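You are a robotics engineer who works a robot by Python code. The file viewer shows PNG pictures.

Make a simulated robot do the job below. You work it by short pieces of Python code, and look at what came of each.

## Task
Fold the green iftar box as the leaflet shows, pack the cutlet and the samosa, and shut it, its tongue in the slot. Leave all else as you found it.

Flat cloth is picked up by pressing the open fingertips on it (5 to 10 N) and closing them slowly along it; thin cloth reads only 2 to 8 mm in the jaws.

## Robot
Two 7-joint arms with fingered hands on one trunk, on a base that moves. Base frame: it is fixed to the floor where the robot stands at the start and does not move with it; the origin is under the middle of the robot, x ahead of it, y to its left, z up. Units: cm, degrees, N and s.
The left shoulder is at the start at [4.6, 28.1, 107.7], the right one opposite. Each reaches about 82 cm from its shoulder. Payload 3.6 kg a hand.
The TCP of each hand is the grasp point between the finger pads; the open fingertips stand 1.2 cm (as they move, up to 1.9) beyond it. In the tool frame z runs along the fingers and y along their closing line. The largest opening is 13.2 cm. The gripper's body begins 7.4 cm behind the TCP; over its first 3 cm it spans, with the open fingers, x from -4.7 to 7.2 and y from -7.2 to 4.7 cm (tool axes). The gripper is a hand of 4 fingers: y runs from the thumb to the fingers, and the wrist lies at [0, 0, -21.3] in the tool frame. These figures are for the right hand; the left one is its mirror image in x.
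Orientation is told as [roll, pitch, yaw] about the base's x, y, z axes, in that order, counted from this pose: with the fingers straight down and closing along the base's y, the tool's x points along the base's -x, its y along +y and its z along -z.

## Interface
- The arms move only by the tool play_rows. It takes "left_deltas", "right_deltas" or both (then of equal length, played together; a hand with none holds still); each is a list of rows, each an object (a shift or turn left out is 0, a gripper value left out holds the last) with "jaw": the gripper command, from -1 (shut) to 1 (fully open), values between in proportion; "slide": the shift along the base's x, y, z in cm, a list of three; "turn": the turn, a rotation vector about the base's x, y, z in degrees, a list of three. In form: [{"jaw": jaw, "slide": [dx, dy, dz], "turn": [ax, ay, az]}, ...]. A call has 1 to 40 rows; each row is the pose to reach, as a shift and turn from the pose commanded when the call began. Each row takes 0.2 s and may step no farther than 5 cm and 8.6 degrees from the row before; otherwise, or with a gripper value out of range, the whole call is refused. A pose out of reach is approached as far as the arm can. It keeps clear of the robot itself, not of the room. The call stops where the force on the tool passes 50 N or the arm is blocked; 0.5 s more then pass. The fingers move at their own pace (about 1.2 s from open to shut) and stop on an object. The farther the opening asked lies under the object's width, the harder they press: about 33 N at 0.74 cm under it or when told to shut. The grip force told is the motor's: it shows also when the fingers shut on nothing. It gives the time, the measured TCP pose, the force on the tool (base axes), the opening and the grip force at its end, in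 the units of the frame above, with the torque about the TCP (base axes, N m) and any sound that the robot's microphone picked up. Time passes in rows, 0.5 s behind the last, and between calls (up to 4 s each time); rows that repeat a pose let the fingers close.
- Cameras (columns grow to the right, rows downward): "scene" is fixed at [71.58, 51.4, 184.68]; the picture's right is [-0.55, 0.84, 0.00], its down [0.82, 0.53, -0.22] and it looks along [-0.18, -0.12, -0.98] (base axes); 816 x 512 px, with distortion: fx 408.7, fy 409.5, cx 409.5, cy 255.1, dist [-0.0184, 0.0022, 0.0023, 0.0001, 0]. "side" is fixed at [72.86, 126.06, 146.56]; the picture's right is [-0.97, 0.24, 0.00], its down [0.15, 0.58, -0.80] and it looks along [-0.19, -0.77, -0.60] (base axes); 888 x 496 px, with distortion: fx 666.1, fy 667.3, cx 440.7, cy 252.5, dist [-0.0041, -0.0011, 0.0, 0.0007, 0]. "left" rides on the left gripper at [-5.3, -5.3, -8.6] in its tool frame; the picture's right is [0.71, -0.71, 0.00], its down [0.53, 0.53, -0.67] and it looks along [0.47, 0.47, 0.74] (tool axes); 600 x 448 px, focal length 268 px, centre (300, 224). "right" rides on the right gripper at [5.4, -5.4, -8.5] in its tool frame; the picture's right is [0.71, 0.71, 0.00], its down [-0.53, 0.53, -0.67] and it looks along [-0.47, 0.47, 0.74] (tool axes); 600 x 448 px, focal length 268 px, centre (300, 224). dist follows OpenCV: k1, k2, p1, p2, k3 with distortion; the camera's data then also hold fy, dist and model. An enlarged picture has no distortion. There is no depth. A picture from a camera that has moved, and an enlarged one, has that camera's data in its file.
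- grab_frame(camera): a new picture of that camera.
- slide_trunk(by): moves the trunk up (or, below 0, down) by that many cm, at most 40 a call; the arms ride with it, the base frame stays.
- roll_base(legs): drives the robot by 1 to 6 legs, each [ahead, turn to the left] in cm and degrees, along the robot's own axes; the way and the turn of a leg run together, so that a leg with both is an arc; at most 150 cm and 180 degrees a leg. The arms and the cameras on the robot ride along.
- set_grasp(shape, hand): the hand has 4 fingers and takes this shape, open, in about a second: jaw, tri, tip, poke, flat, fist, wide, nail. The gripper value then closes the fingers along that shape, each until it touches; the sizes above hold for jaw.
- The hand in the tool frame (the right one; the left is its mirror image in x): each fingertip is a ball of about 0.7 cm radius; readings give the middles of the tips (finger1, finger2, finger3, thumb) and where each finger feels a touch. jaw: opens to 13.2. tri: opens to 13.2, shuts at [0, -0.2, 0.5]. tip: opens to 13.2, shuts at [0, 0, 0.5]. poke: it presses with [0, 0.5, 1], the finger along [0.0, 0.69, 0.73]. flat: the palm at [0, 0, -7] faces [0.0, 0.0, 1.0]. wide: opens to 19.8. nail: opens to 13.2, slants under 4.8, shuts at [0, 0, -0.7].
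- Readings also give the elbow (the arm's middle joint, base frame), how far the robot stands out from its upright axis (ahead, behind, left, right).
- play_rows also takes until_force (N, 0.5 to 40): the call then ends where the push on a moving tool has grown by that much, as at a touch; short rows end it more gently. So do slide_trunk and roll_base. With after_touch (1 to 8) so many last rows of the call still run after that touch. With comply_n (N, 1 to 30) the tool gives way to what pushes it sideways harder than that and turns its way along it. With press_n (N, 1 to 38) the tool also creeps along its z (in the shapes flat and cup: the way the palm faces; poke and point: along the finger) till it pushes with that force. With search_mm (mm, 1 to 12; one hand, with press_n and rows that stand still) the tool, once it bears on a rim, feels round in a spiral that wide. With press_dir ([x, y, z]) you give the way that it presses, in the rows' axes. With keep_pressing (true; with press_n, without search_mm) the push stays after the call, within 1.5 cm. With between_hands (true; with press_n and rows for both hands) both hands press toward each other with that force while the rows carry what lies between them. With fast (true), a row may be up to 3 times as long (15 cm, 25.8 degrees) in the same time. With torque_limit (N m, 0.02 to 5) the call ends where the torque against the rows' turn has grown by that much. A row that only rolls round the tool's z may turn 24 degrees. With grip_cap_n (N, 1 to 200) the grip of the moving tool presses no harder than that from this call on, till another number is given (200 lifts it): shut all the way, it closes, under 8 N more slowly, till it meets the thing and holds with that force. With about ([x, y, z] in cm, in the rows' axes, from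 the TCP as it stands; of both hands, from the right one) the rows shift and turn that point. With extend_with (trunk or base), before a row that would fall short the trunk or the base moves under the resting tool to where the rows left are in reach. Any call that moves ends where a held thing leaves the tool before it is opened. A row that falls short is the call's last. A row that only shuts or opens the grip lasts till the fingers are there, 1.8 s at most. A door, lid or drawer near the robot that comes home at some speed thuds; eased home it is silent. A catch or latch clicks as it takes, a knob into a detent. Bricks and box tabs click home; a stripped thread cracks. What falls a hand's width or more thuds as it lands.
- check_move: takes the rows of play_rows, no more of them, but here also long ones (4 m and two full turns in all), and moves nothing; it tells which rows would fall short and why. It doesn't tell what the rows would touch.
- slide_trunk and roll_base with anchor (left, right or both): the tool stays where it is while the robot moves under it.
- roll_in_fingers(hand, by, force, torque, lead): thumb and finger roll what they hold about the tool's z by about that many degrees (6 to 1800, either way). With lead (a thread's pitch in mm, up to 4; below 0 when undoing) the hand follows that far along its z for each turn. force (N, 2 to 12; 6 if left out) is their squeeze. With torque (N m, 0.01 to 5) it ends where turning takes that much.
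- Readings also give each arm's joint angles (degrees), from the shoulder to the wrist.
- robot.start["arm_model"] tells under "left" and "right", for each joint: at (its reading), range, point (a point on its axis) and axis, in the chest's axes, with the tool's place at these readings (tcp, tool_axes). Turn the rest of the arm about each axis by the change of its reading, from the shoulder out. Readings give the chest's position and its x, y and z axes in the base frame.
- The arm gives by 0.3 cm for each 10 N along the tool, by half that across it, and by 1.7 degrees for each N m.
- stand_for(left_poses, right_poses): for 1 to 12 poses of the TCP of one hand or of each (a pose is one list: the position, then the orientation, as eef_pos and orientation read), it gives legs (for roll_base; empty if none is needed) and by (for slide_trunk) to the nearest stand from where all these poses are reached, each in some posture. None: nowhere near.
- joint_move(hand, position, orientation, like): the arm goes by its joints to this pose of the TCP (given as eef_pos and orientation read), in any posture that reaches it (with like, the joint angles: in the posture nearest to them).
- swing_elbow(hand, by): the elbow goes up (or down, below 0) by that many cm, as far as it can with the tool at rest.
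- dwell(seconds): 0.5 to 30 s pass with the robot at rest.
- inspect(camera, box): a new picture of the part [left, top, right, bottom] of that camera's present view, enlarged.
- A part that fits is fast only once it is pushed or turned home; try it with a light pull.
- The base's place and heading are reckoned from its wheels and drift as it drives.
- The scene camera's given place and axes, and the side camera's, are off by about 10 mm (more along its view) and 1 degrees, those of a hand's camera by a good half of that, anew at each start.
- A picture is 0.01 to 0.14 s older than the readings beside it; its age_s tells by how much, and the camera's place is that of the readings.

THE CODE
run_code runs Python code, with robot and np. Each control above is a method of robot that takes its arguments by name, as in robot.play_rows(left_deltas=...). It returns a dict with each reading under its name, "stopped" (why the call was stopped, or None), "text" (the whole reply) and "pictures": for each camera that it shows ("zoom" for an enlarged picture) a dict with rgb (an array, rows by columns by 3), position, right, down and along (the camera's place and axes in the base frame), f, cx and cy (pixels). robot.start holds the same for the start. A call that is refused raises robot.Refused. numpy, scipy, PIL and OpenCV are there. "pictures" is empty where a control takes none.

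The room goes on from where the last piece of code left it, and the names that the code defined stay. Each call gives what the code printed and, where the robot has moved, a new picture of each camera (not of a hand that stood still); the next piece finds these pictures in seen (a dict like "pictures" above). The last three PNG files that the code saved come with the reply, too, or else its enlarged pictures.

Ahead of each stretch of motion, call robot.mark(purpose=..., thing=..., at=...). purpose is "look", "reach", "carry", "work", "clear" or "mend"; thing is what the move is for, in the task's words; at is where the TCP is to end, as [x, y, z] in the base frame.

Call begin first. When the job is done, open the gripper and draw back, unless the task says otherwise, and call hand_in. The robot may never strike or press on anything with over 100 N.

Request:
begin()

```text
The code runs in /workdir/runs/start0.
clock: 0.0
left_eef_pos: [28.29, 30.81, 92.16]
left_orientation: [0.0, 0.2, 0.1]
left_wrist_force: [-0.4, 0.2, 0.1]
left_moment: [0.05, 0.01, 0.01]
left_width: 13.19
left_gripper_force: 0.0
left_shape: jaw
left_fingertips: [[-7.28, 0.0, 0.48], [-0.03, 7.27, 0.48], [7.28, 0.02, 0.54], [-0.01, -7.34, 0.53]]
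left_joint angles: [40.2, 70.6, -13.7, 143.2, 99.9, -113.3, 165.2]
left_elbow: [18.72, 55.24, 101.61]
right_eef_pos: [35.23, 3.07, 93.88]
right_orientation: [0.0, -0.1, -0.1]
right_wrist_force: [-0.6, 0.9, -0.3]
right_moment: [-0.02, -0.02, -0.01]
right_width: 13.2
right_gripper_force: 0.1
right_shape: jaw
right_fingertips: [[7.17, -0.03, 0.55], [0.0, 7.19, 0.52], [-7.24, 0.0, 0.48], [0.02, -7.3, 0.55]]
right_joint angles: [92.2, 18.5, -60.4, 99.4, 90.9, -102.4, 8.9]
right_elbow: [36.66, -24.99, 109.26]
trunk travel left (down, up): [-35.0, 32.6]
robot x, y, heading: [0.27, 0.01, -0.1]
stands out: [43.4, 25.0, 62.5, 34.5]
chest position: [1.42, -0.16, 107.31]
chest axes: [[0.998, 0.0, -0.0634], [0.0, 1.0, -0.0001], [0.0634, 0.0001, 0.998]]
at 0 s; pictures: scene, right, left, side
```

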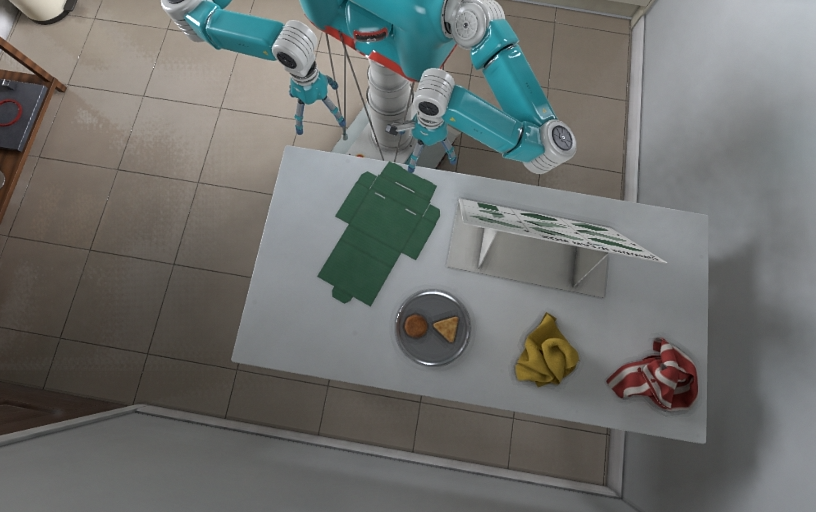

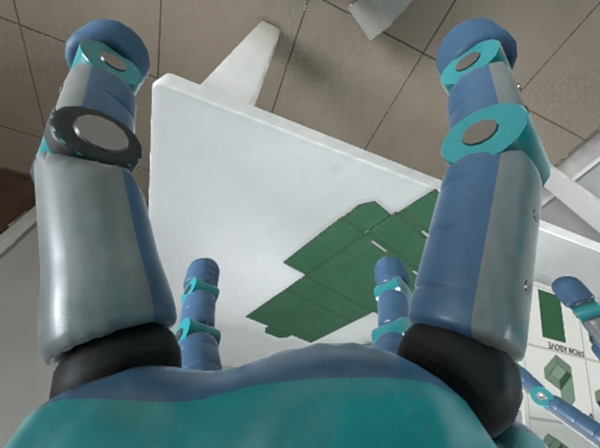

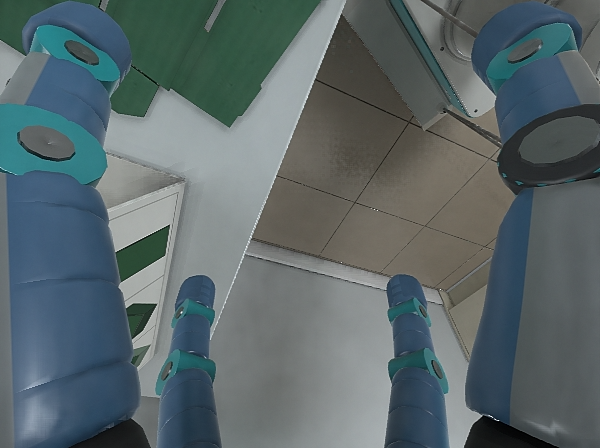

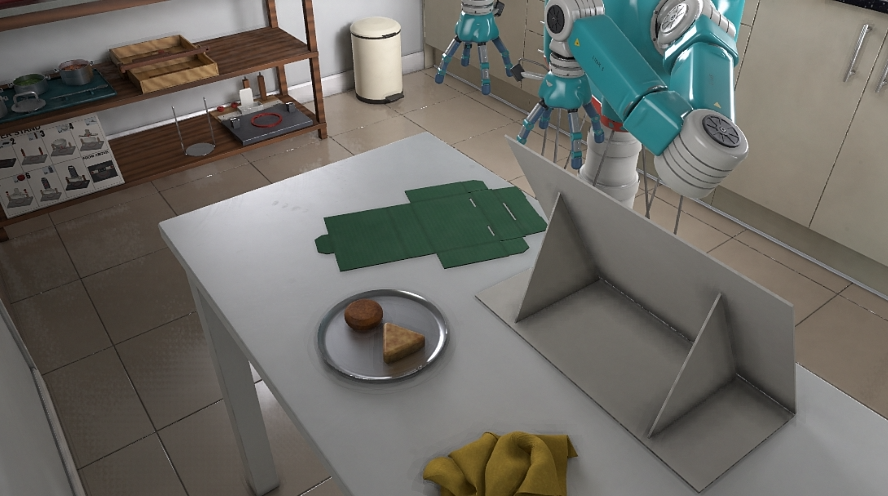

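```python
from PIL import Image
import os
print(robot.start.keys())
for k,v in robot.start['pictures'].items():
    print(k,{a:b for a,b in v.items() if a!='rgb'})
print(robot.start['arm_model'])
a=robot.inspect(camera='scene',box=[300,150,460,320])
b=robot.inspect(camera='scene',box=[440,180,680,290])
c=robot.inspect(camera='side',box=[300,160,560,290])
print(a['text'])
for n,r in zip('abc',(a,b,c)):
    Image.fromarray(r['pictures']['zoom']['rgb']).save(n+'.png'); print(r['pictures']['zoom']['rgb'].shape)
```

```text
dict_keys(['stopped', 'text', 'clock', 'left_eef_pos', 'left_orientation', 'left_wrist_force', 'left_moment', 'left_width', 'left_gripper_force', 'left_shape', 'left_fingertips', 'left_joint angles', 'left_elbow', 'right_eef_pos', 'right_orientation', 'right_wrist_force', 'right_moment', 'right_width', 'right_gripper_force', 'right_shape', 'right_fingertips', 'right_joint angles', 'right_elbow', 'trunk travel left (down, up)', 'robot x, y, heading', 'stands out', 'chest position', 'chest axes', 'pictures', 'arm_model'])
scene {'position': array([ 71.58,  51.4 , 184.68]), 'right': array([-0.5454,  0.8382,  0.    ]), 'down': array([ 0.8184,  0.5326, -0.2158]), 'along': array([-0.1809, -0.1177, -0.9764]), 'f': 408.7, 'cx': 409.5, 'cy': 255.1, 'fy': 409.5, 'dist': array([-0.0184,  0.0022,  0.0023,  0.0001,  0.    ]), 'model': 'radial', 'age_s': 0.034}
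right {'position': array([ 30.07,  -2.27, 102.43]), 'right': array([-7.071e-01,  7.072e-01, -2.000e-04]), 'down': array([0.5271, 0.5272, 0.6665]), 'along': array([ 0.4715,  0.4712, -0.7455]), 'f': 267.8, 'cx': 300.0, 'cy': 224.0, 'age_s': 0.026}
left {'position': array([ 33.68,  25.48, 100.82]), 'right': array([-7.075e-01, -7.068e-01, -2.000e-04]), 'down': array([-0.5255,  0.5259,  0.6688]), 'along': array([-0.4726,  0.4732, -0.7435]), 'f': 267.8, 'cx': 300.0, 'cy': 224.0, 'age_s': 0.014}
side {'position': array([ 72.86, 126.06, 146.56]), 'right': array([-0.97  ,  0.2432,  0.    ]), 'down': array([ 0.1465,  0.5843, -0.7982]), 'along': array([-0.1941, -0.7743, -0.6024]), 'f': 666.1, 'cx': 440.7, 'cy': 252.5, 'fy': 667.3, 'dist': array([-0.0041, -0.0011,  0.    ,  0.0007,  0.    ]), 'model': 'radial', 'age_s': 0.033}
{'left': {'at': [40.2, 70.58, -13.75, 143.24, 99.92, -113.26, 165.23], 'range': [[-66.0, 170.0], [-23.0, 147.0], [-147.0, 147.0], [2.0, 144.0], [-164.0, 164.0], [-115.0, 115.0], [-172.0, 172.0]], 'point': [[1.9, 21.45, 0.15], [3.2, 28.11, 0.6], [6.8, 36.55, -1.25], [17.74, 55.43, -4.34], [22.35, 48.17, 0.06], [26.44, 30.77, 8.07], [26.79, 30.77, 2.58]], 'axis': [[0.0003, -0.9553, -0.2956], [0.7632, -0.1908, 0.6173], [-0.3851, -0.9015, 0.1976], [0.3226, -0.3321, -0.8864], [-0.2089, 0.8884, -0.4088], [-0.965, -0.2551, -0.0613], [-0.0633, -0.0001, 0.998]], 'slides': [False, False, False, False, False, False, False], 'tcp': [27.79, 30.77, -13.18], 'tool_axes': [[-0.998, -0.0001, -0.0633], [-0.0001, 1.0, 0.0001], [0.0633, 0.0001, -0.998]]}, 'right': {'at': [92.18, 18.47, -60.43, 99.4, 90.91, -102.43, 8.86], 'range': [[-66.0, 170.0], [-23.0, 147.0], [-147.0, 147.0], [2.0, 144.0], [-164.0, 164.0], [-115.0, 115.0], [-172.0, 172.0]], 'point': [[1.9, -21.46, 0.14], [3.91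, -27.65, 2.14], [13.26, -27.75, 2.55], [35.08, -25.12, 4.13], [36.45, -15.79, 6.25], [33.27, 3.11, 10.26], [33.62, 3.11, 4.77]], 'axis': [[-0.0002, -0.9554, 0.2955], [0.0389, -0.2953, -0.9546], [0.999, -0.0101, 0.0439], [-0.045, -0.2146, 0.9757], [-0.1627, 0.9652, 0.2048], [0.9863, 0.1529, 0.0628], [0.0636, -0.0005, -0.998]], 'slides': [False, False, False, False, False, False, False], 'tcp': [34.62, 3.1, -10.98], 'tool_axes': [[-0.998, 0.0012, -0.0636], [0.0012, 1.0, -0.0004], [0.0636, -0.0005, -0.998]]}}
3.00 times; it has an f, cx and cy of its own
(510, 816, 3)
(510, 816, 3)
(498, 888, 3)
at 0 s; pictures: a.png, b.png, c.png
```

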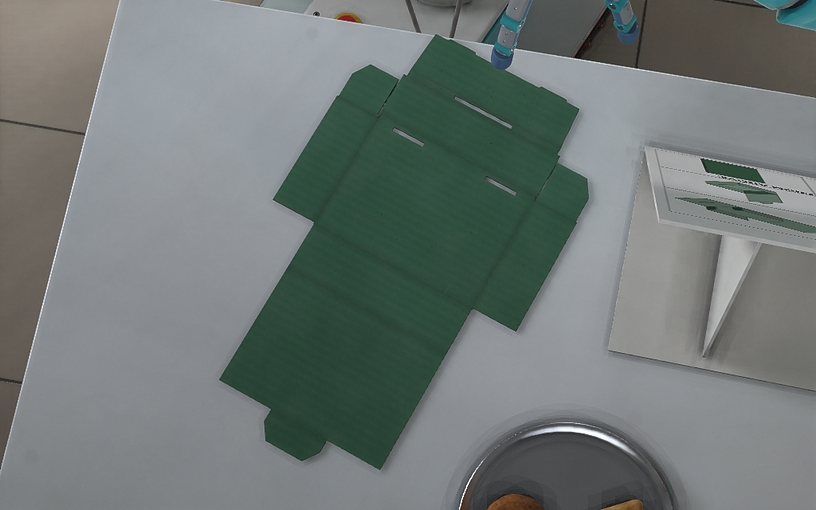

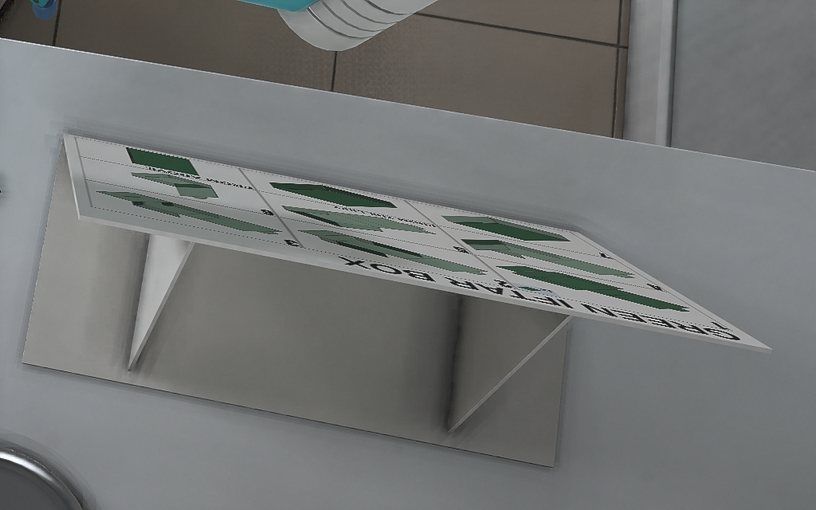

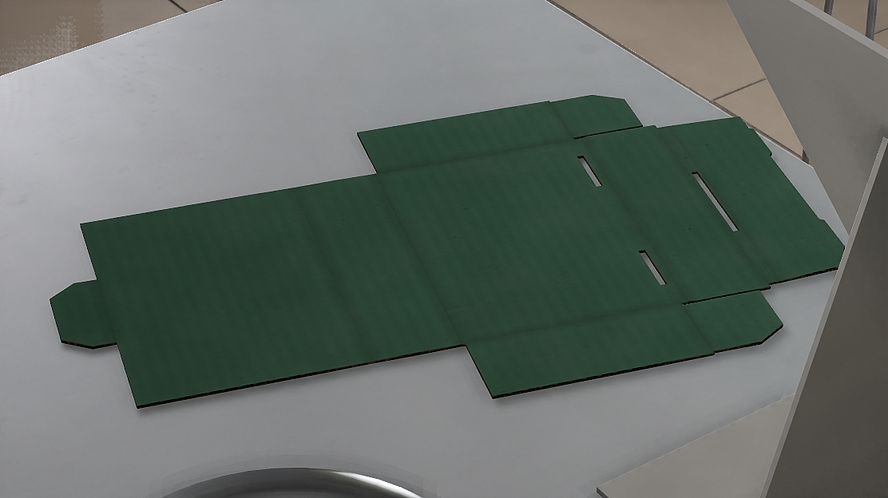

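```python
import cv2
def ray(cam,u,v):
    f=cam['f']; fy=cam.get('fy',f)
    if cam.get('dist') is not None and np.any(np.array(cam['dist'])!=0):
        K=np.array([[f,0,cam['cx']],[0,fy,cam['cy']],[0,0,1]])
        p=cv2.undistortPoints(np.array([[[u,v]]],float),K,np.array(cam['dist'],float))[0,0]
        x,y=p
    else:
        x=(u-cam['cx'])/f; y=(v-cam['cy'])/fy
    d=np.array(cam['along'])+x*np.array(cam['right'])+y*np.array(cam['down'])
    return np.array(cam['position'],float),d/np.linalg.norm(d)
def onz(cam,u,v,z):
    o,d=ray(cam,u,v); return o+d*(z-o[2])/d[2]
def proj(cam,P):
    P=np.atleast_2d(np.array(P,float))-np.array(cam['position'])
    z=P@np.array(cam['along']); x=P@np.array(cam['right'])/z; y=P@np.array(cam['down'])/z
    if cam.get('dist') is not None:
        k1,k2,p1,p2,k3=cam['dist']; r2=x*x+y*y; k=1+k1*r2+k2*r2**2+k3*r2**3
        x,y=x*k+2*p1*x*y+p2*(r2+2*x*x), y*k+p1*(r2+2*y*y)+2*p2*x*y
    return np.c_[cam['f']*x+cam['cx'],cam.get('fy',cam['f'])*y+cam['cy']]
def tri(*obs):
    A=np.zeros((3,3));b=np.zeros(3);rs=[]
    for cam,u,v in obs:
        o,d=ray(cam,u,v);M=np.eye(3)-np.outer(d,d);A+=M;b+=M@o;rs.append((o,M))
    p=np.linalg.solve(A,b)
    return p,[round(float(np.linalg.norm(M@(p-o))),2) for o,M in rs]
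def zoom(cam,box,name=None):
    r=robot.inspect(camera=cam,box=[int(x) for x in box])['pictures']['zoom']
    if name: Image.fromarray(r['rgb']).save(name)
    return r
A=a['pictures']['zoom'];B=b['pictures']['zoom'];C=c['pictures']['zoom']
print({k:v for k,v in A.items() if k!='rgb'})
for pa,pc in [((219,379),(80,224)),((381,469),(137,405)),((273,199),(357,132)),((517,331),(492,396)),((436,35),(738,116)),((472,309),(465,345))]:
    print(tri((A,*pa),(C,*pc)))
# leaflet mosaics
zs=[zoom('scene',bx) for bx in ([455,180,591,265],[540,195,676,280])]
corn=np.float32([[770,349],[79,217],[64,134],[578,232]])
def toz(z,p):
    o,d=ray(B,*p); return proj(z,o+100*d)[0]
outs=[]
W,H=1400,900
for z in zs:
    src=np.float32([toz(z,p) for p in corn])
    M=cv2.getPerspectiveTransform(src,np.float32([[0,0],[W,0],[W,H],[0,H]]))
    outs.append(cv2.warpPerspective(z['rgb'],M,(W,H),flags=cv2.INTER_CUBIC))
o=outs[0].copy(); o[:,:700]=outs[1][:,:700]
Image.fromarray(o).save('a.png')
zoom('right',[500,250,600,448],'b.png')
zoom('left',[60,150,220,400],'c.png')
```

```text
{'position': array([ 71.58,  51.4 , 184.68]), 'right': array([-0.5454,  0.8382,  0.    ]), 'down': array([ 0.8184,  0.5326, -0.2158]), 'along': array([-0.1809, -0.1177, -0.9764]), 'f': 1225.1, 'cx': 496.8, 'cy': 315.9, 'age_s': 0.034}
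(array([69.48192778, 20.83590493, 76.96534646]), [0.45, 0.45])
(array([68.340641  , 37.41574902, 76.96476603]), [0.33, 0.33])
(array([53.02555146, 15.1621693 , 76.89881678]), [0.58, 0.58])
(array([51.31898782, 40.71194477, 76.726988  ]), [0.43, 0.43])
(array([31.07983155, 18.68661673, 76.71374962]), [0.69, 0.69])
(array([51.69887573, 36.19341002, 76.61544307]), [0.54, 0.54])
at 0 s; pictures: a.png, b.png, c.png
```

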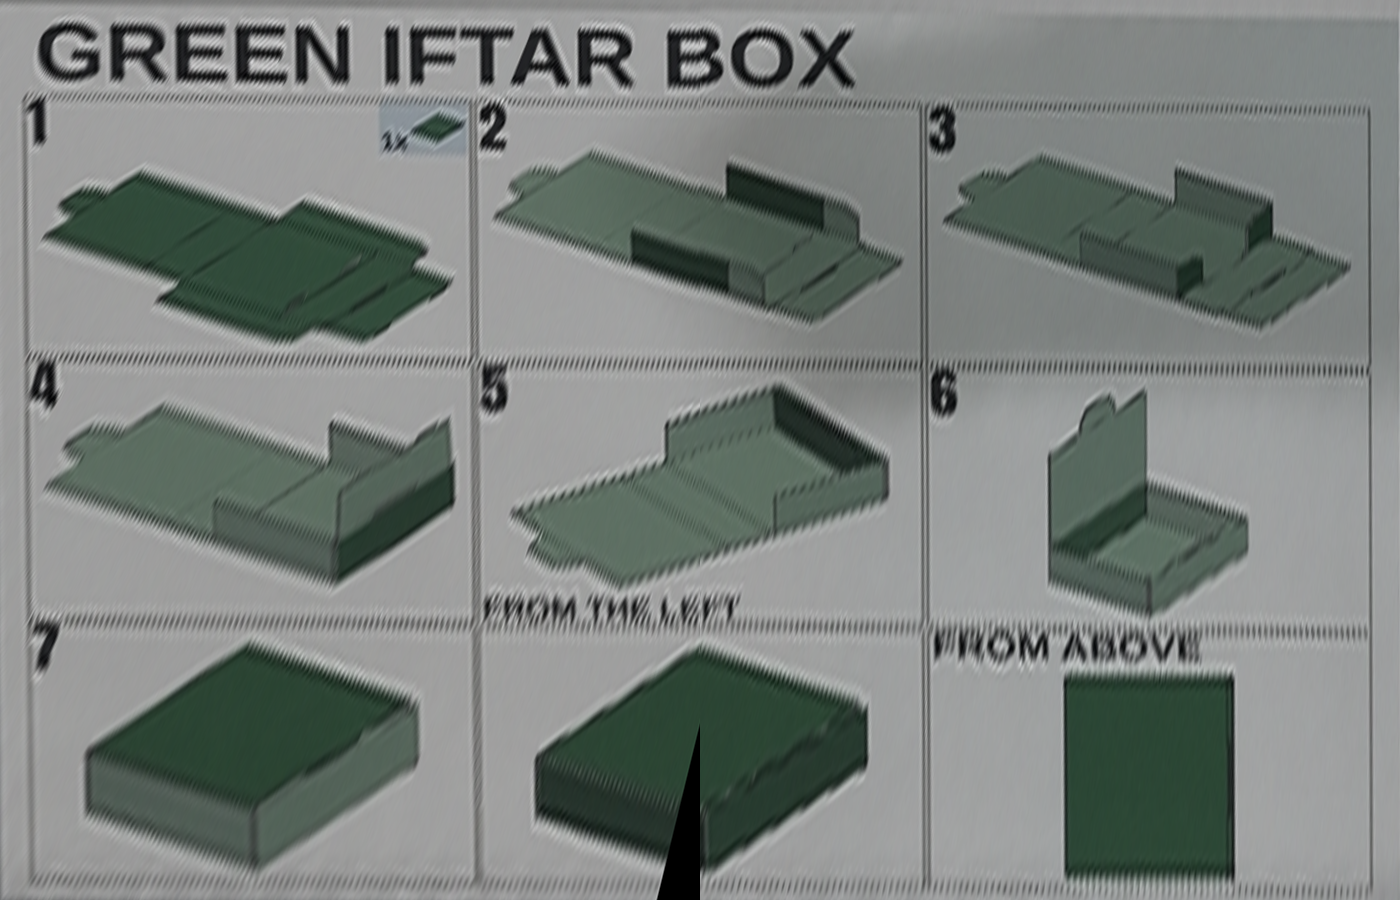

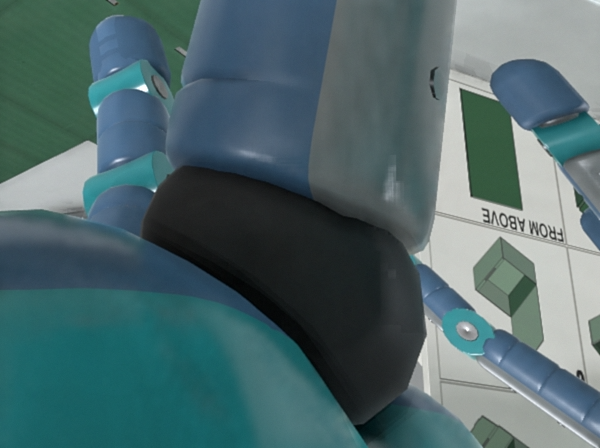

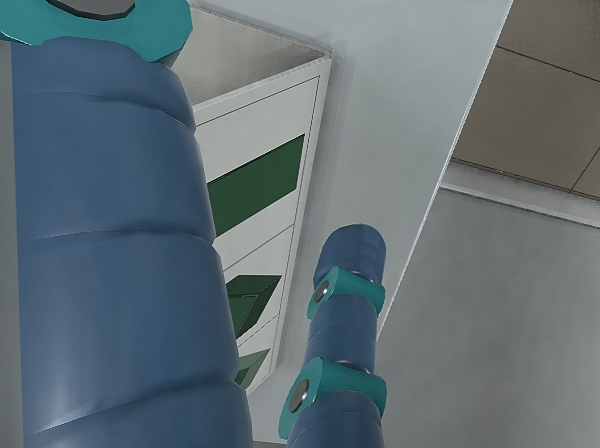

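```python
Z1=zoom('scene',[325,155,461,240],'a.png')
Z2=zoom('scene',[305,225,441,310],'b.png')
Z3=zoom('side',[400,170,548,275],'c.png')
```

```text
at 0 s; pictures: a.png, b.png, c.png
```

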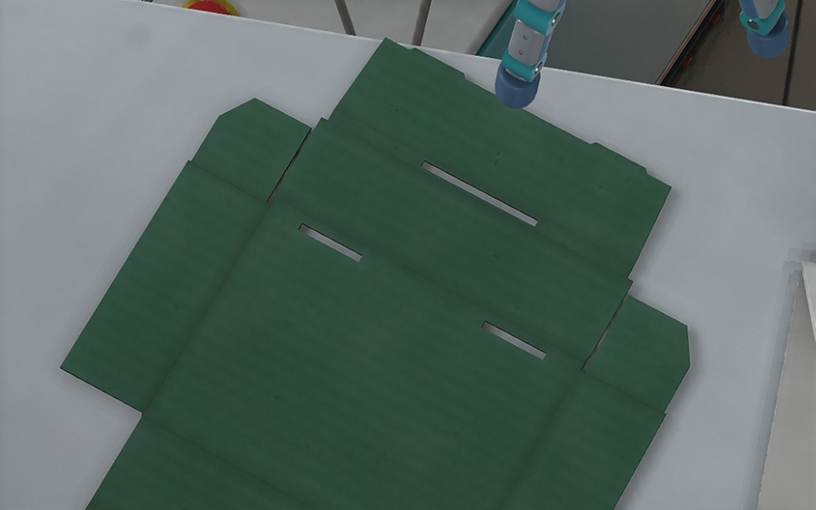

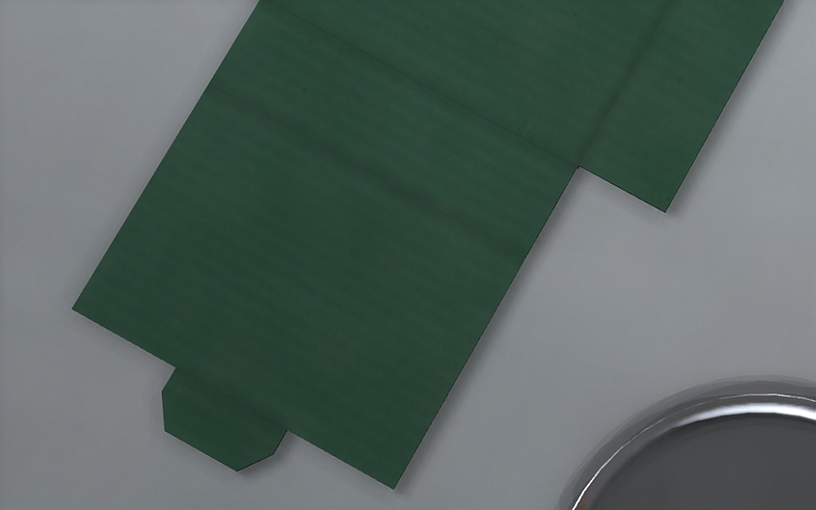

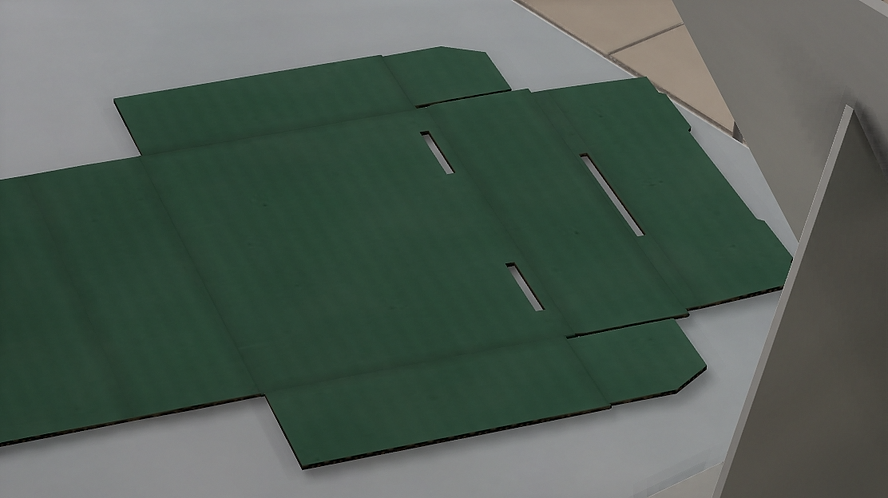

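```python
Z4=zoom('side',[305,195,453,278],'a.png')
Z5=zoom('left',[100,0,330,170],'b.png')
Z6=zoom('right',[230,180,450,345],'c.png')
```

```text
at 0 s; pictures: a.png, b.png, c.png
```

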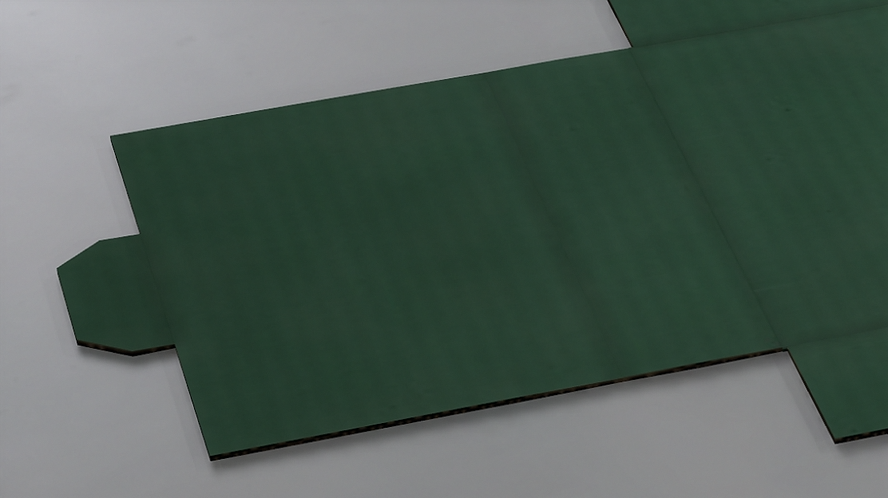

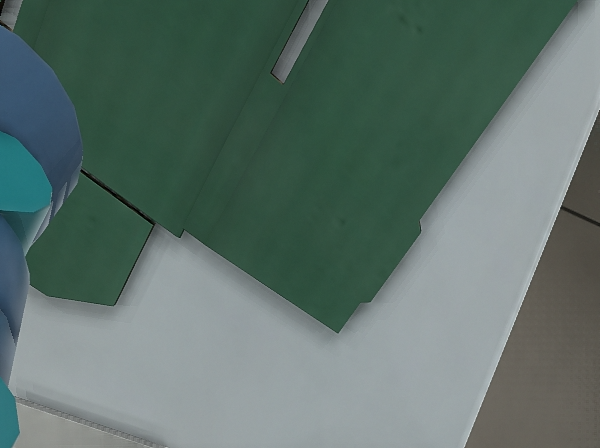

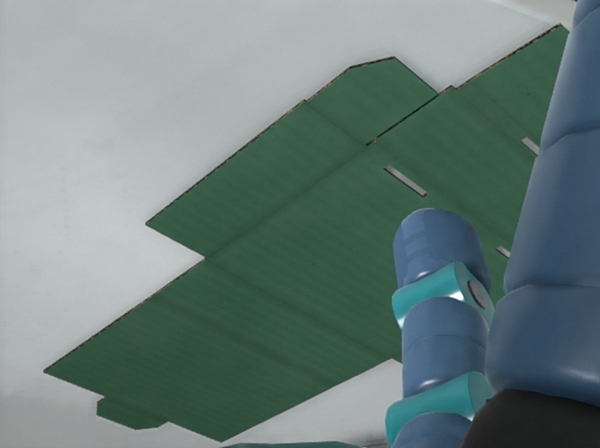

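```python
from scipy.spatial.transform import Rotation as Rot
from scipy.optimize import least_squares
S=robot.start
def Rtool(ori):
    return Rot.from_euler('xyz',ori,degrees=True).as_matrix()@np.diag([-1,1,-1.])
def tips(r,h):
    return np.array(r[h+'_eef_pos'])+np.array(r[h+'_fingertips'])@Rtool(r[h+'_orientation']).T
print(tips(S,'left'),tips(S,'right'))
Z7=zoom('scene',[280,70,470,190]);Z8=zoom('side',[420,40,640,175])
for z,n in((Z7,'a.png'),(Z8,'b.png')):
    im=z['rgb'].copy()
    for h in('left','right'):
        for i,p in enumerate(proj(z,tips(S,h))):
            cv2.circle(im,(int(p[0]),int(p[1])),2,(255,0,0),-1);cv2.putText(im,h[0]+str(i),(int(p[0])+5,int(p[1])),0,0.5,(255,255,0))
            print(n,h,i,p.round(1))
    Image.fromarray(im).save(n)
Z9=zoom('scene',[375,280,495,375],'c.png')
```

```text
[[35.56826905 30.82270299 91.65459098]
 [28.30563572 38.08003836 91.6798982 ]
 [21.00813558 30.81729077 91.64541523]
 [28.31096059 23.4700254  91.62996832]] [[28.06092941  3.05251236 93.31748683]
 [35.24345648 10.25998746 93.36000079]
 [42.4708157   3.05736238 93.41263691]
 [35.19821909 -4.22995565 93.32996593]]
a.png left 0 [595.6 433.1]
a.png left 1 [767.7 398.8]
a.png left 2 [727.7 242.1]
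a.png left 3 [557.6 274.6]
a.png right 0 [273.6  87.2]
a.png right 1 [303.8 237.9]
a.png right 2 [131.2 270.7]
a.png right 3 [104.5 117.1]
b.png left 0 [394.6 411. ]
b.png left 1 [602.8 467.4]
b.png left 2 [685.2 375.3]
b.png left 3 [484.8 324.5]
b.png right 0 [358.9 133.7]
b.png right 1 [272.7 198.2]
b.png right 2 [105.8 157.5]
b.png right 3 [198.9  96.9]
at 0 s; pictures: a.png, b.png, c.png
```

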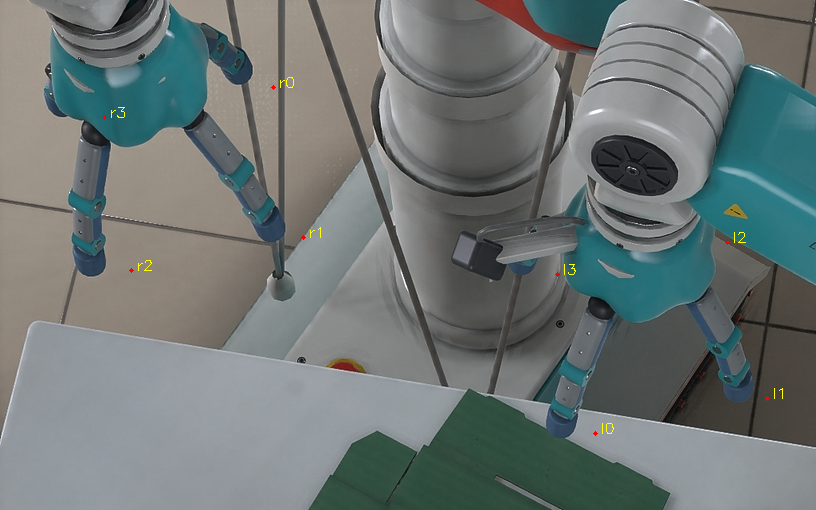

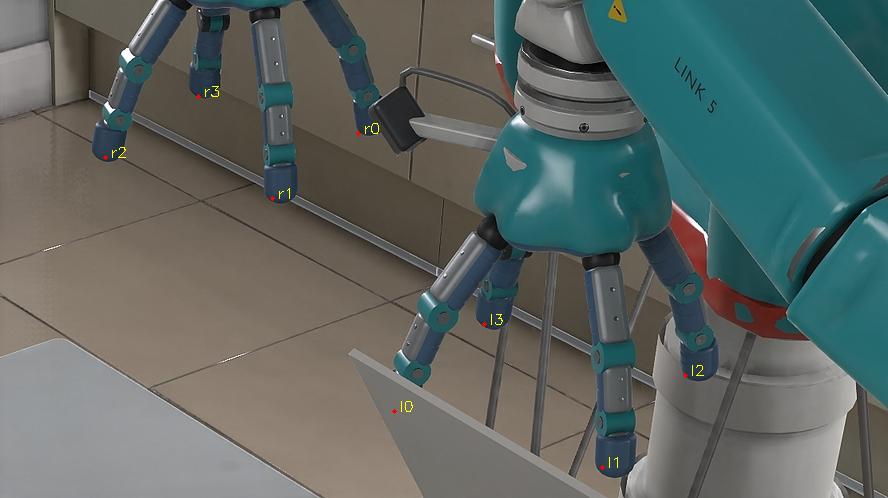

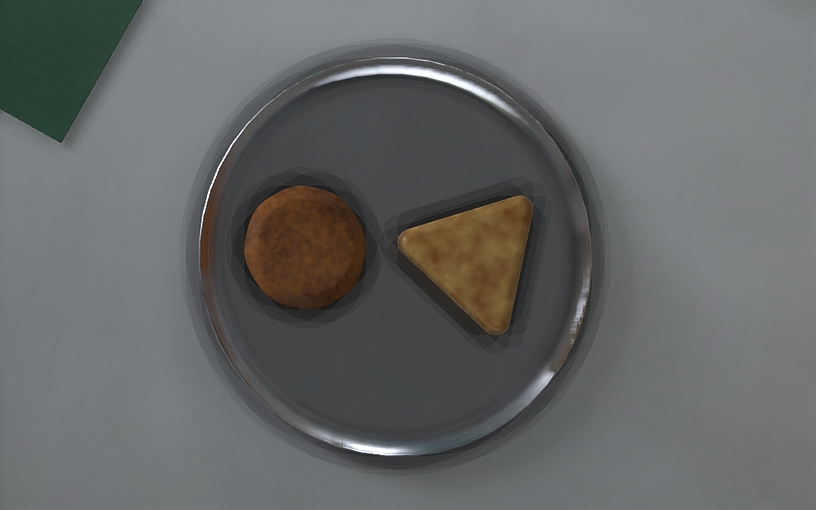

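```python
obs=[]
def add(cn,z,d):
    for k,p in d.items(): obs.append((cn,z,k,np.array(p,float)))
add('scene',Z1,dict(sRb=(61,368),bRb=(143,413),sRf=(188,160),eRa=(219,116),eRb=(254,97),eRc=(311,128),fR=(321,118),iR=(386,38),iL=(672,187),fL=(633,281),eLc=(628,295),eLb=(687,325),eLa=(690,367),sLf=(666,414),bLf=(583,369),bRf=(268,203),tL1=(595,142),tL2=(645,168),
   slR1=(302,223),slR2=(359,262),slL1=(486,320),slL2=(543,360),ts1=(424,160),ts2=(535,227),ts3=(538,220)))
add('scene',Z2,dict(lR=(72,309),lL=(394,489),gR=(175,368),gL=(287,430),g1=(162,391),g2=(165,431),g3=(237,470),g4=(274,454),bLb=(579,166),sLb=(665,212)))
add('side',Z3,dict(sRb=(114,98),bRb=(141,155),sRf=(381,55),eRa=(441,46),eRb=(486,52),eRc=(510,90),fR=(527,89),iR=(646,76),bRf=(416,106),bLf=(567,336),fL=(688,314),eLc=(675,319),eLb=(706,366),eLa=(677,390),sLf=(611,405),sLb=(302,465),bLb=(265,394),
   slR1=(428,130),slR2=(447,175),slL1=(513,262),slL2=(536,311),ts1=(587,153),ts2=(637,237),ts3=(645,235)))
add('side',Z4,dict(lR=(110,136),lL=(210,456),gR=(139,234),gL=(176,344),g1=(100,240),g2=(57,268),g3=(78,341),g4=(132,351)))
add('left',Z5,dict(iL=(338,333),fL=(180,238),eLc=(154,225),eLb=(115,305),eLa=(48,296),tL2=(371,302),tL1=(421,233),ts2=(271,74),ts3=(284,84)))
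add('right',Z6,dict(sRb=(146,223),bRb=(205,258),sRf=(305,99),eRa=(349,67),eRb=(394,57),eRc=(438,93),fR=(452,86),iR=(560,25),bRf=(368,144),lR=(43,372),lL=(222,442),slR1=(390,165),slR2=(422,197)))
add('scene',Z7,dict(l0=(561,424),l1=(738,390),r1=(270,228),r2=(89,263),r0=(238,71)))
add('side',Z8,dict(r2=(108,147),r1=(280,188),r3=(205,83),l1=(615,460),l2=(699,364),l3=(494,313)))
known={}
for h in('left','right'):
    for i,p in enumerate(tips(S,h)): known[h[0]+str(i)]=p
names=sorted({o[2] for o in obs}-set(known))
cams=['scene','side','left','right']
def corr(z,x):
    R=Rot.from_rotvec(np.radians(x[3:6])).as_matrix()
    w=dict(z); w['position']=np.array(z['position'])+x[:3]
    for k in('right','down','along'): w[k]=R@np.array(z[k])
    return w
P0=np.array([tri(*[(o[1],*o[3]) for o in obs if o[2]==n])[0] for n in names])
def res(x):
    cs={c:x[6*i:6*i+6] for i,c in enumerate(cams)}; P=dict(zip(names,x[24:].reshape(-1,3)));P.update(known)
    r=[]
    for cn,z,k,p in obs:
        r+=list((proj(corr(z,cs[cn]),P[k])[0]-p)/(3 if k in known else 1.2))
    for c in cams:
        s=1 if c in('scene','side') else .55
        r+=list(cs[c]/(s*.8))
    zb=[P[k][2] for k in('bRb','bLb','bRf','bLf','slR1','slL1','slR2','slL2')]
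    r+=list((np.array(zb)-np.mean(zb))/0.05)
    return np.array(r)
sol=least_squares(res,np.r_[np.zeros(24),P0.ravel()],loss='soft_l1')
CX={c:sol.x[6*i:6*i+6] for i,c in enumerate(cams)}
print({c:v.round(2) for c,v in CX.items()}); PP=dict(zip(names,sol.x[24:].reshape(-1,3)))
for k in names: print(k,PP[k].round(2))
r=res(sol.x);print(np.sqrt(np.mean(r**2)),[(obs[i//2][0],obs[i//2][2],round(r[i],1)) for i in range(2*len(obs)) if abs(r[i])>1.6])
```

```text
{'scene': array([-0.72,  0.05, -0.35,  0.77, -0.12, -0.59]), 'side': array([-0.3 , -1.04, -0.62,  0.15, -0.17,  0.09]), 'left': array([-0.73,  0.39, -1.3 ,  0.04,  0.14,  0.11]), 'right': array([ 0.14,  0.29,  0.3 ,  0.43, -0.15, -0.21])}
bLb [51.84 38.1  77.95]
bLf [40.38 37.43 77.96]
bRb [52.88 21.79 77.95]
bRf [41.4  20.98 77.94]
eLa [37.61 41.47 77.95]
eLb [36.07 40.31 77.91]
eLc [36.25 37.31 77.92]
eRa [39.12 16.67 77.9 ]
eRb [37.45 17.56 77.9 ]
eRc [37.3  20.63 77.89]
fL [35.58 37.12 77.89]
fR [36.62 20.74 77.89]
g1 [70.06 28.23 78.01]
g2 [71.41 29.34 78.02]
g3 [71.15 32.91 77.96]
g4 [69.73 33.88 78.06]
gL [68.51 33.76 77.99]
gR [68.92 28.12 77.95]
iL [30.73 36.22 77.89]
iR [31.68 21.07 77.92]
lL [68.19 39.09 78.03]
lR [69.21 22.87 78.  ]
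sLb [51.57 42.44 78.03]
sLf [40.15 41.72 77.95]
sRb [53.08 17.44 77.94]
sRf [41.68 16.7  77.88]
slL1 [40.84 32.46 77.96]
slL2 [41.   35.67 77.96]
slR1 [41.42 22.86 77.97]
slR2 [41.6  26.08 77.93]
tL1 [30.77 32.08 77.97]
tL2 [30.59 34.69 77.91]
ts1 [35.78 25.87 77.87]
ts2 [35.79 31.92 77.88]
ts3 [35.44 31.86 77.89]
0.4691835864561154 [('scene', 'r2', np.float64(1.7))]
at 0 s; pictures: none, as the robot has not moved
```

```python
def cz(cn,z): return corr(z,CX[cn])
th=np.radians(3.7)
U=np.array([np.cos(th),np.sin(th),0]);V=np.array([-np.sin(th),np.cos(th),0])
O=(PP['bRb']+PP['bLb'])/2; 
def toB(p): d=np.array(p)-O; return np.array([d@U,d@V,d[2]])
for k in names: print(k,toB(PP[k]).round(2),end='; ')
def rect(cam,z,ur,vr,s=40,O_=None,U_=None,V_=None,grid=True):
    O_=O if O_ is None else O_;U_=U if U_ is None else U_;V_=V if V_ is None else V_
    us=np.arange(ur[1],ur[0],-1/s);vs=np.arange(vr[1],vr[0],-1/s)
    uu,vv=np.meshgrid(us,vs,indexing='ij')
    P=O_[None,None]+uu[...,None]*U_+vv[...,None]*V_;P[...,2]=z
    px=proj(cam,P.reshape(-1,3)).reshape(*uu.shape,2).astype(np.float32)
    im=cv2.remap(cam['rgb'],px[...,0],px[...,1],cv2.INTER_CUBIC)
    if grid:
        for u in range(int(np.ceil(ur[0])),int(ur[1])+1):
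            y=int((ur[1]-u)*s);cv2.line(im,(0,y),(12,y),(255,0,0),1);cv2.putText(im,str(u),(14,y+4),0,0.4,(255,0,0))
        for v in range(int(np.ceil(vr[0])),int(vr[1])+1):
            x=int((vr[1]-v)*s);cv2.line(im,(x,0),(x,12),(255,0,0),1);cv2.putText(im,str(v),(x-6,24),0,0.4,(255,0,0))
    return im
def enh(im): 
    g=im[...,1].astype(float); return np.clip((g-55)*5,0,255).astype(np.uint8)
i1=rect(cz('scene',Z1),77.95,(-23,2),(-14,14));Image.fromarray(np.where((i1[...,0:1]==255),i1,enh(i1)[...,None].repeat(3,2))).save('a.png')
i2=rect(cz('scene',Z2),77.95,(-2,21),(-14,14));Image.fromarray(np.where((i2[...,0:1]==255),i2,enh(i2+10)[...,None].repeat(3,2))).save('b.png')
i3=rect(cz('left',Z5),77.92,(-23,-10),(-2,14),60);Image.fromarray(i3).save('c.png')
sc=cz('scene',S['pictures']['scene']);sd=cz('side',S['pictures']['side']);rc=cz('right',S['pictures']['right'])
print('\ntable corner',tri((cz('scene',Z7),31,321),(cz('side',Z8),62,338),(rc,157,76)), tri((sc,232,360),(sd,159,224)))
for n,p in dict(c3=(708,215),c4=(706,442),stand1=(459,198),stand2=(446,266),plate=(433,328),cutlet=(415,326),sam=(448,328)).items(): print(n,onz(sc,*p,77.7).round(1))
print('stand top',tri((cz('scene',B),79,217),(cz('side',Z8),350,350)))
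```

```text
bLb [ 0.    8.17 -0.  ]; bLf [-1.148e+01  8.240e+00  1.000e-02]; bRb [-0.   -8.17  0.  ]; bRf [-1.152e+01 -8.240e+00 -1.000e-02]; eLa [-13.97  12.45  -0.  ]; eLb [-15.59  11.4   -0.04]; eLc [-15.6    8.39  -0.03]; eRa [-14.07 -12.39  -0.05]; eRb [-15.68 -11.4   -0.05]; eRc [-15.63  -8.33  -0.06]; fL [-16.28   8.24  -0.06]; fR [-16.3   -8.17  -0.06]; g1 [17.55 -2.85  0.06]; g2 [18.97 -1.84  0.08]; g3 [1.895e+01 1.740e+00 1.000e-02]; g4 [17.59  2.81  0.11]; gL [16.36  2.76  0.04]; gR [16.41 -2.89  0.  ]; iL [-21.18   7.66  -0.05]; iR [-21.21  -7.53  -0.03]; lL [16.39  8.1   0.08]; lR [16.36 -8.15  0.05]; sLb [ 0.02 12.52  0.08]; sLf [-11.43  12.54   0.  ]; sRb [-9.000e-02 -1.252e+01 -1.000e-02]; sRf [-11.52 -12.53  -0.07]; slL1 [-1.133e+01  3.250e+00  1.000e-02]; slL2 [-1.097e+01  6.440e+00  1.000e-02]; slR1 [-11.37  -6.37   0.02]; slR2 [-10.99  -3.17  -0.02]; tL1 [-2.141e+01  3.530e+00  2.000e-02]; tL2 [-21.42   6.14  -0.04]; ts1 [-16.81  -3.    -0.08]; ts2 [-16.41   3.04  -0.07]; ts3 [-16.76   3.    -0.06]; 
table corner (array([43.16730638, -6.4767444 , 77.33536684]), [0.13, 0.11, 0.2]) (array([98.2256922 , 16.8499459 , 77.47339172]), [0.0, 0.0])
c3 [ -3.1 103.8  77.7]
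c4 [ 51.4 127.2  77.7]
stand1 [30.3 43.1 77.7]
stand2 [48.5 50.  77.7]
plate [64.1 55.6 77.7]
cutlet [66.2 51.4 77.7]
sam [62.  58.9 77.7]
stand top (array([ 44.72553599,  48.73648679, 104.4062522 ]), [0.1, 0.1])
at 0 s; pictures: a.png, b.png, c.png
```

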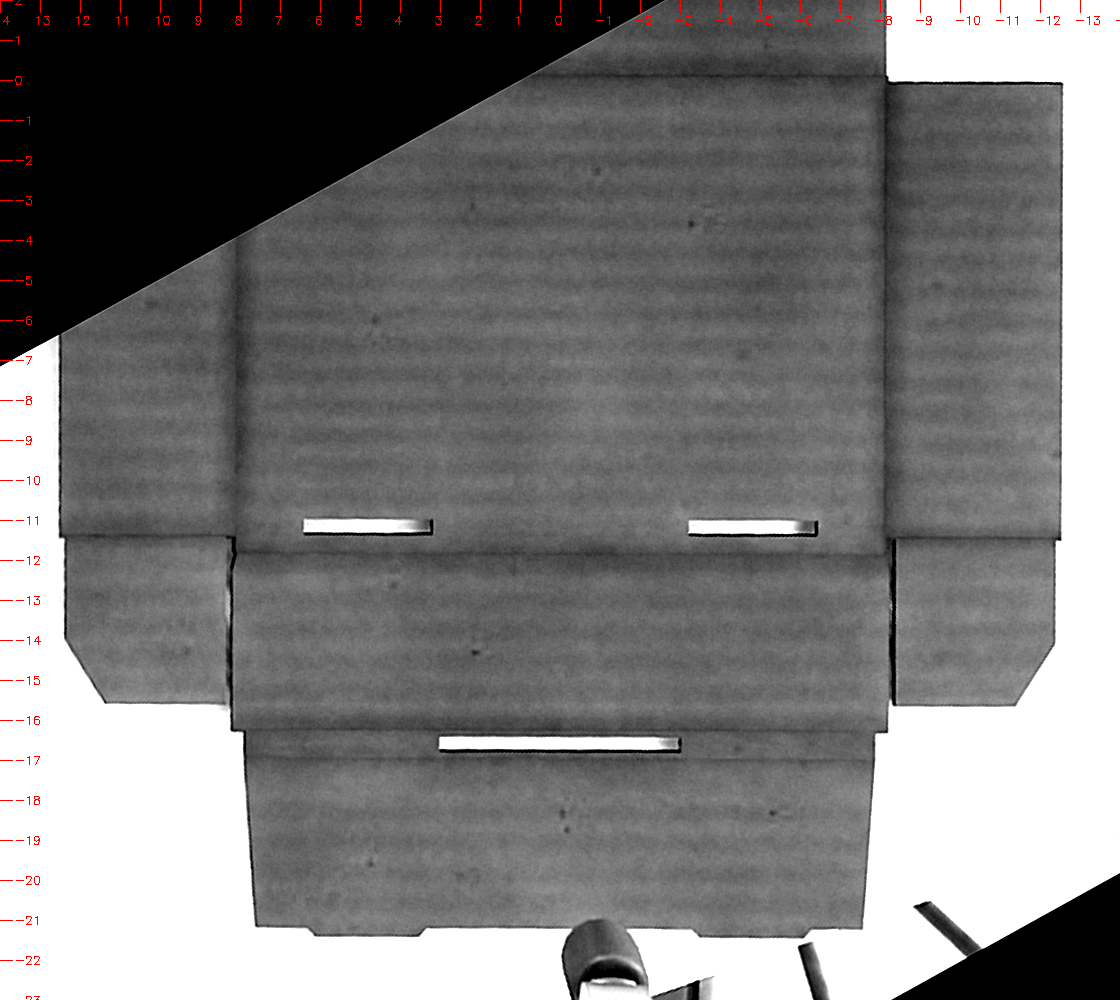

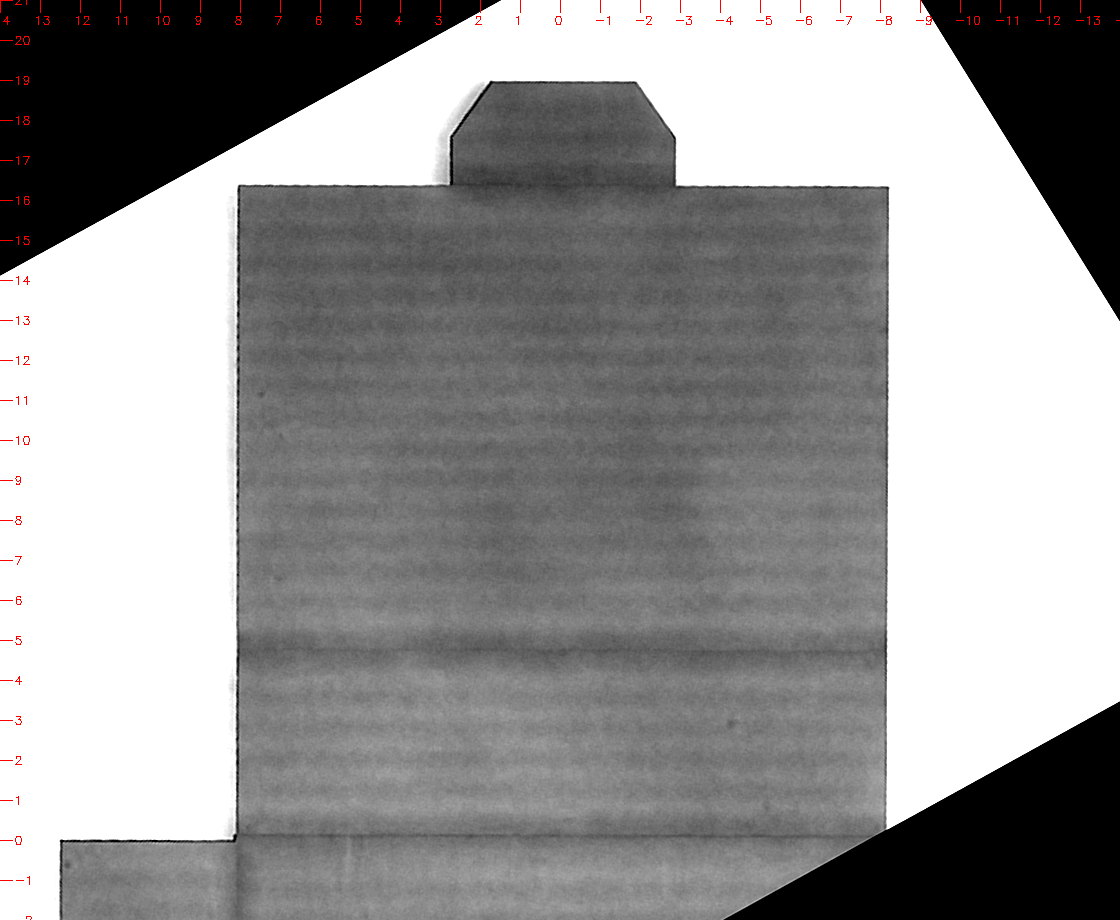

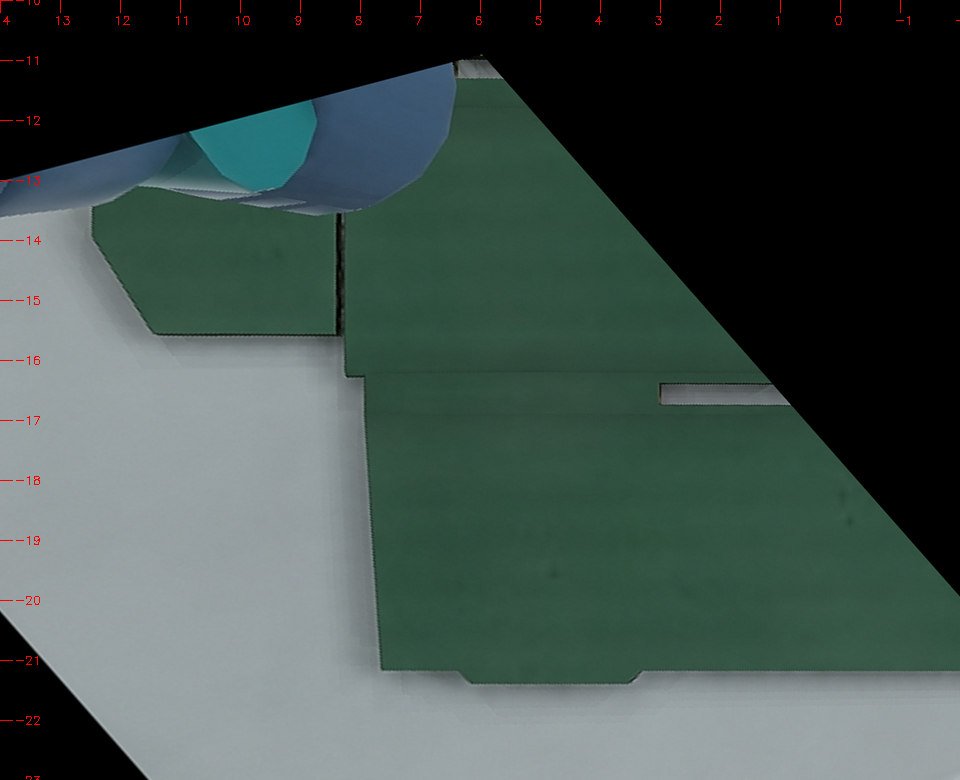

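```python
T0=np.array([43.2,-6.5,0]);Tt=np.array([-0.387,0.922,0]);Ts=np.array([0.922,0.387,0])
def toT(p): d=np.array(p)-T0; return np.array([d@Tt,d@Ts,d[2]]).round(1)
lc=cz('left',S['pictures']['left'])
for p in[(264,20),(280,28)]: q=onz(rc,*p,0);print('leg foot',q.round(1),toT(q))
Za=zoom('scene',[320,90,480,190],'a.png');Zb=zoom('left',[330,0,560,170],'b.png');Zc=zoom('right',[140,0,420,160],'c.png')
for z in(10,20,30): print(z,[onz(lc,*p,z).round(1) for p in[(425,128),(365,0),(475,115)]])
```

```text
leg foot [44.  -3.4  0. ] [2.6 2.  0. ]
leg foot [42.   1.5  0. ] [7.8 2.  0. ]
10 [array([-23.3,  21.7,  10. ]), array([18.7, 16.4, 10. ]), array([-30.9,   7.9,  10. ])]
20 [array([-17. ,  22.2,  20. ]), array([20.3, 17.5, 20. ]), array([-23.7,   9.9,  20. ])]
30 [array([-10.7,  22.6,  30. ]), array([21.9, 18.5, 30. ]), array([-16.6,  11.9,  30. ])]
at 0 s; pictures: a.png, b.png, c.png
```

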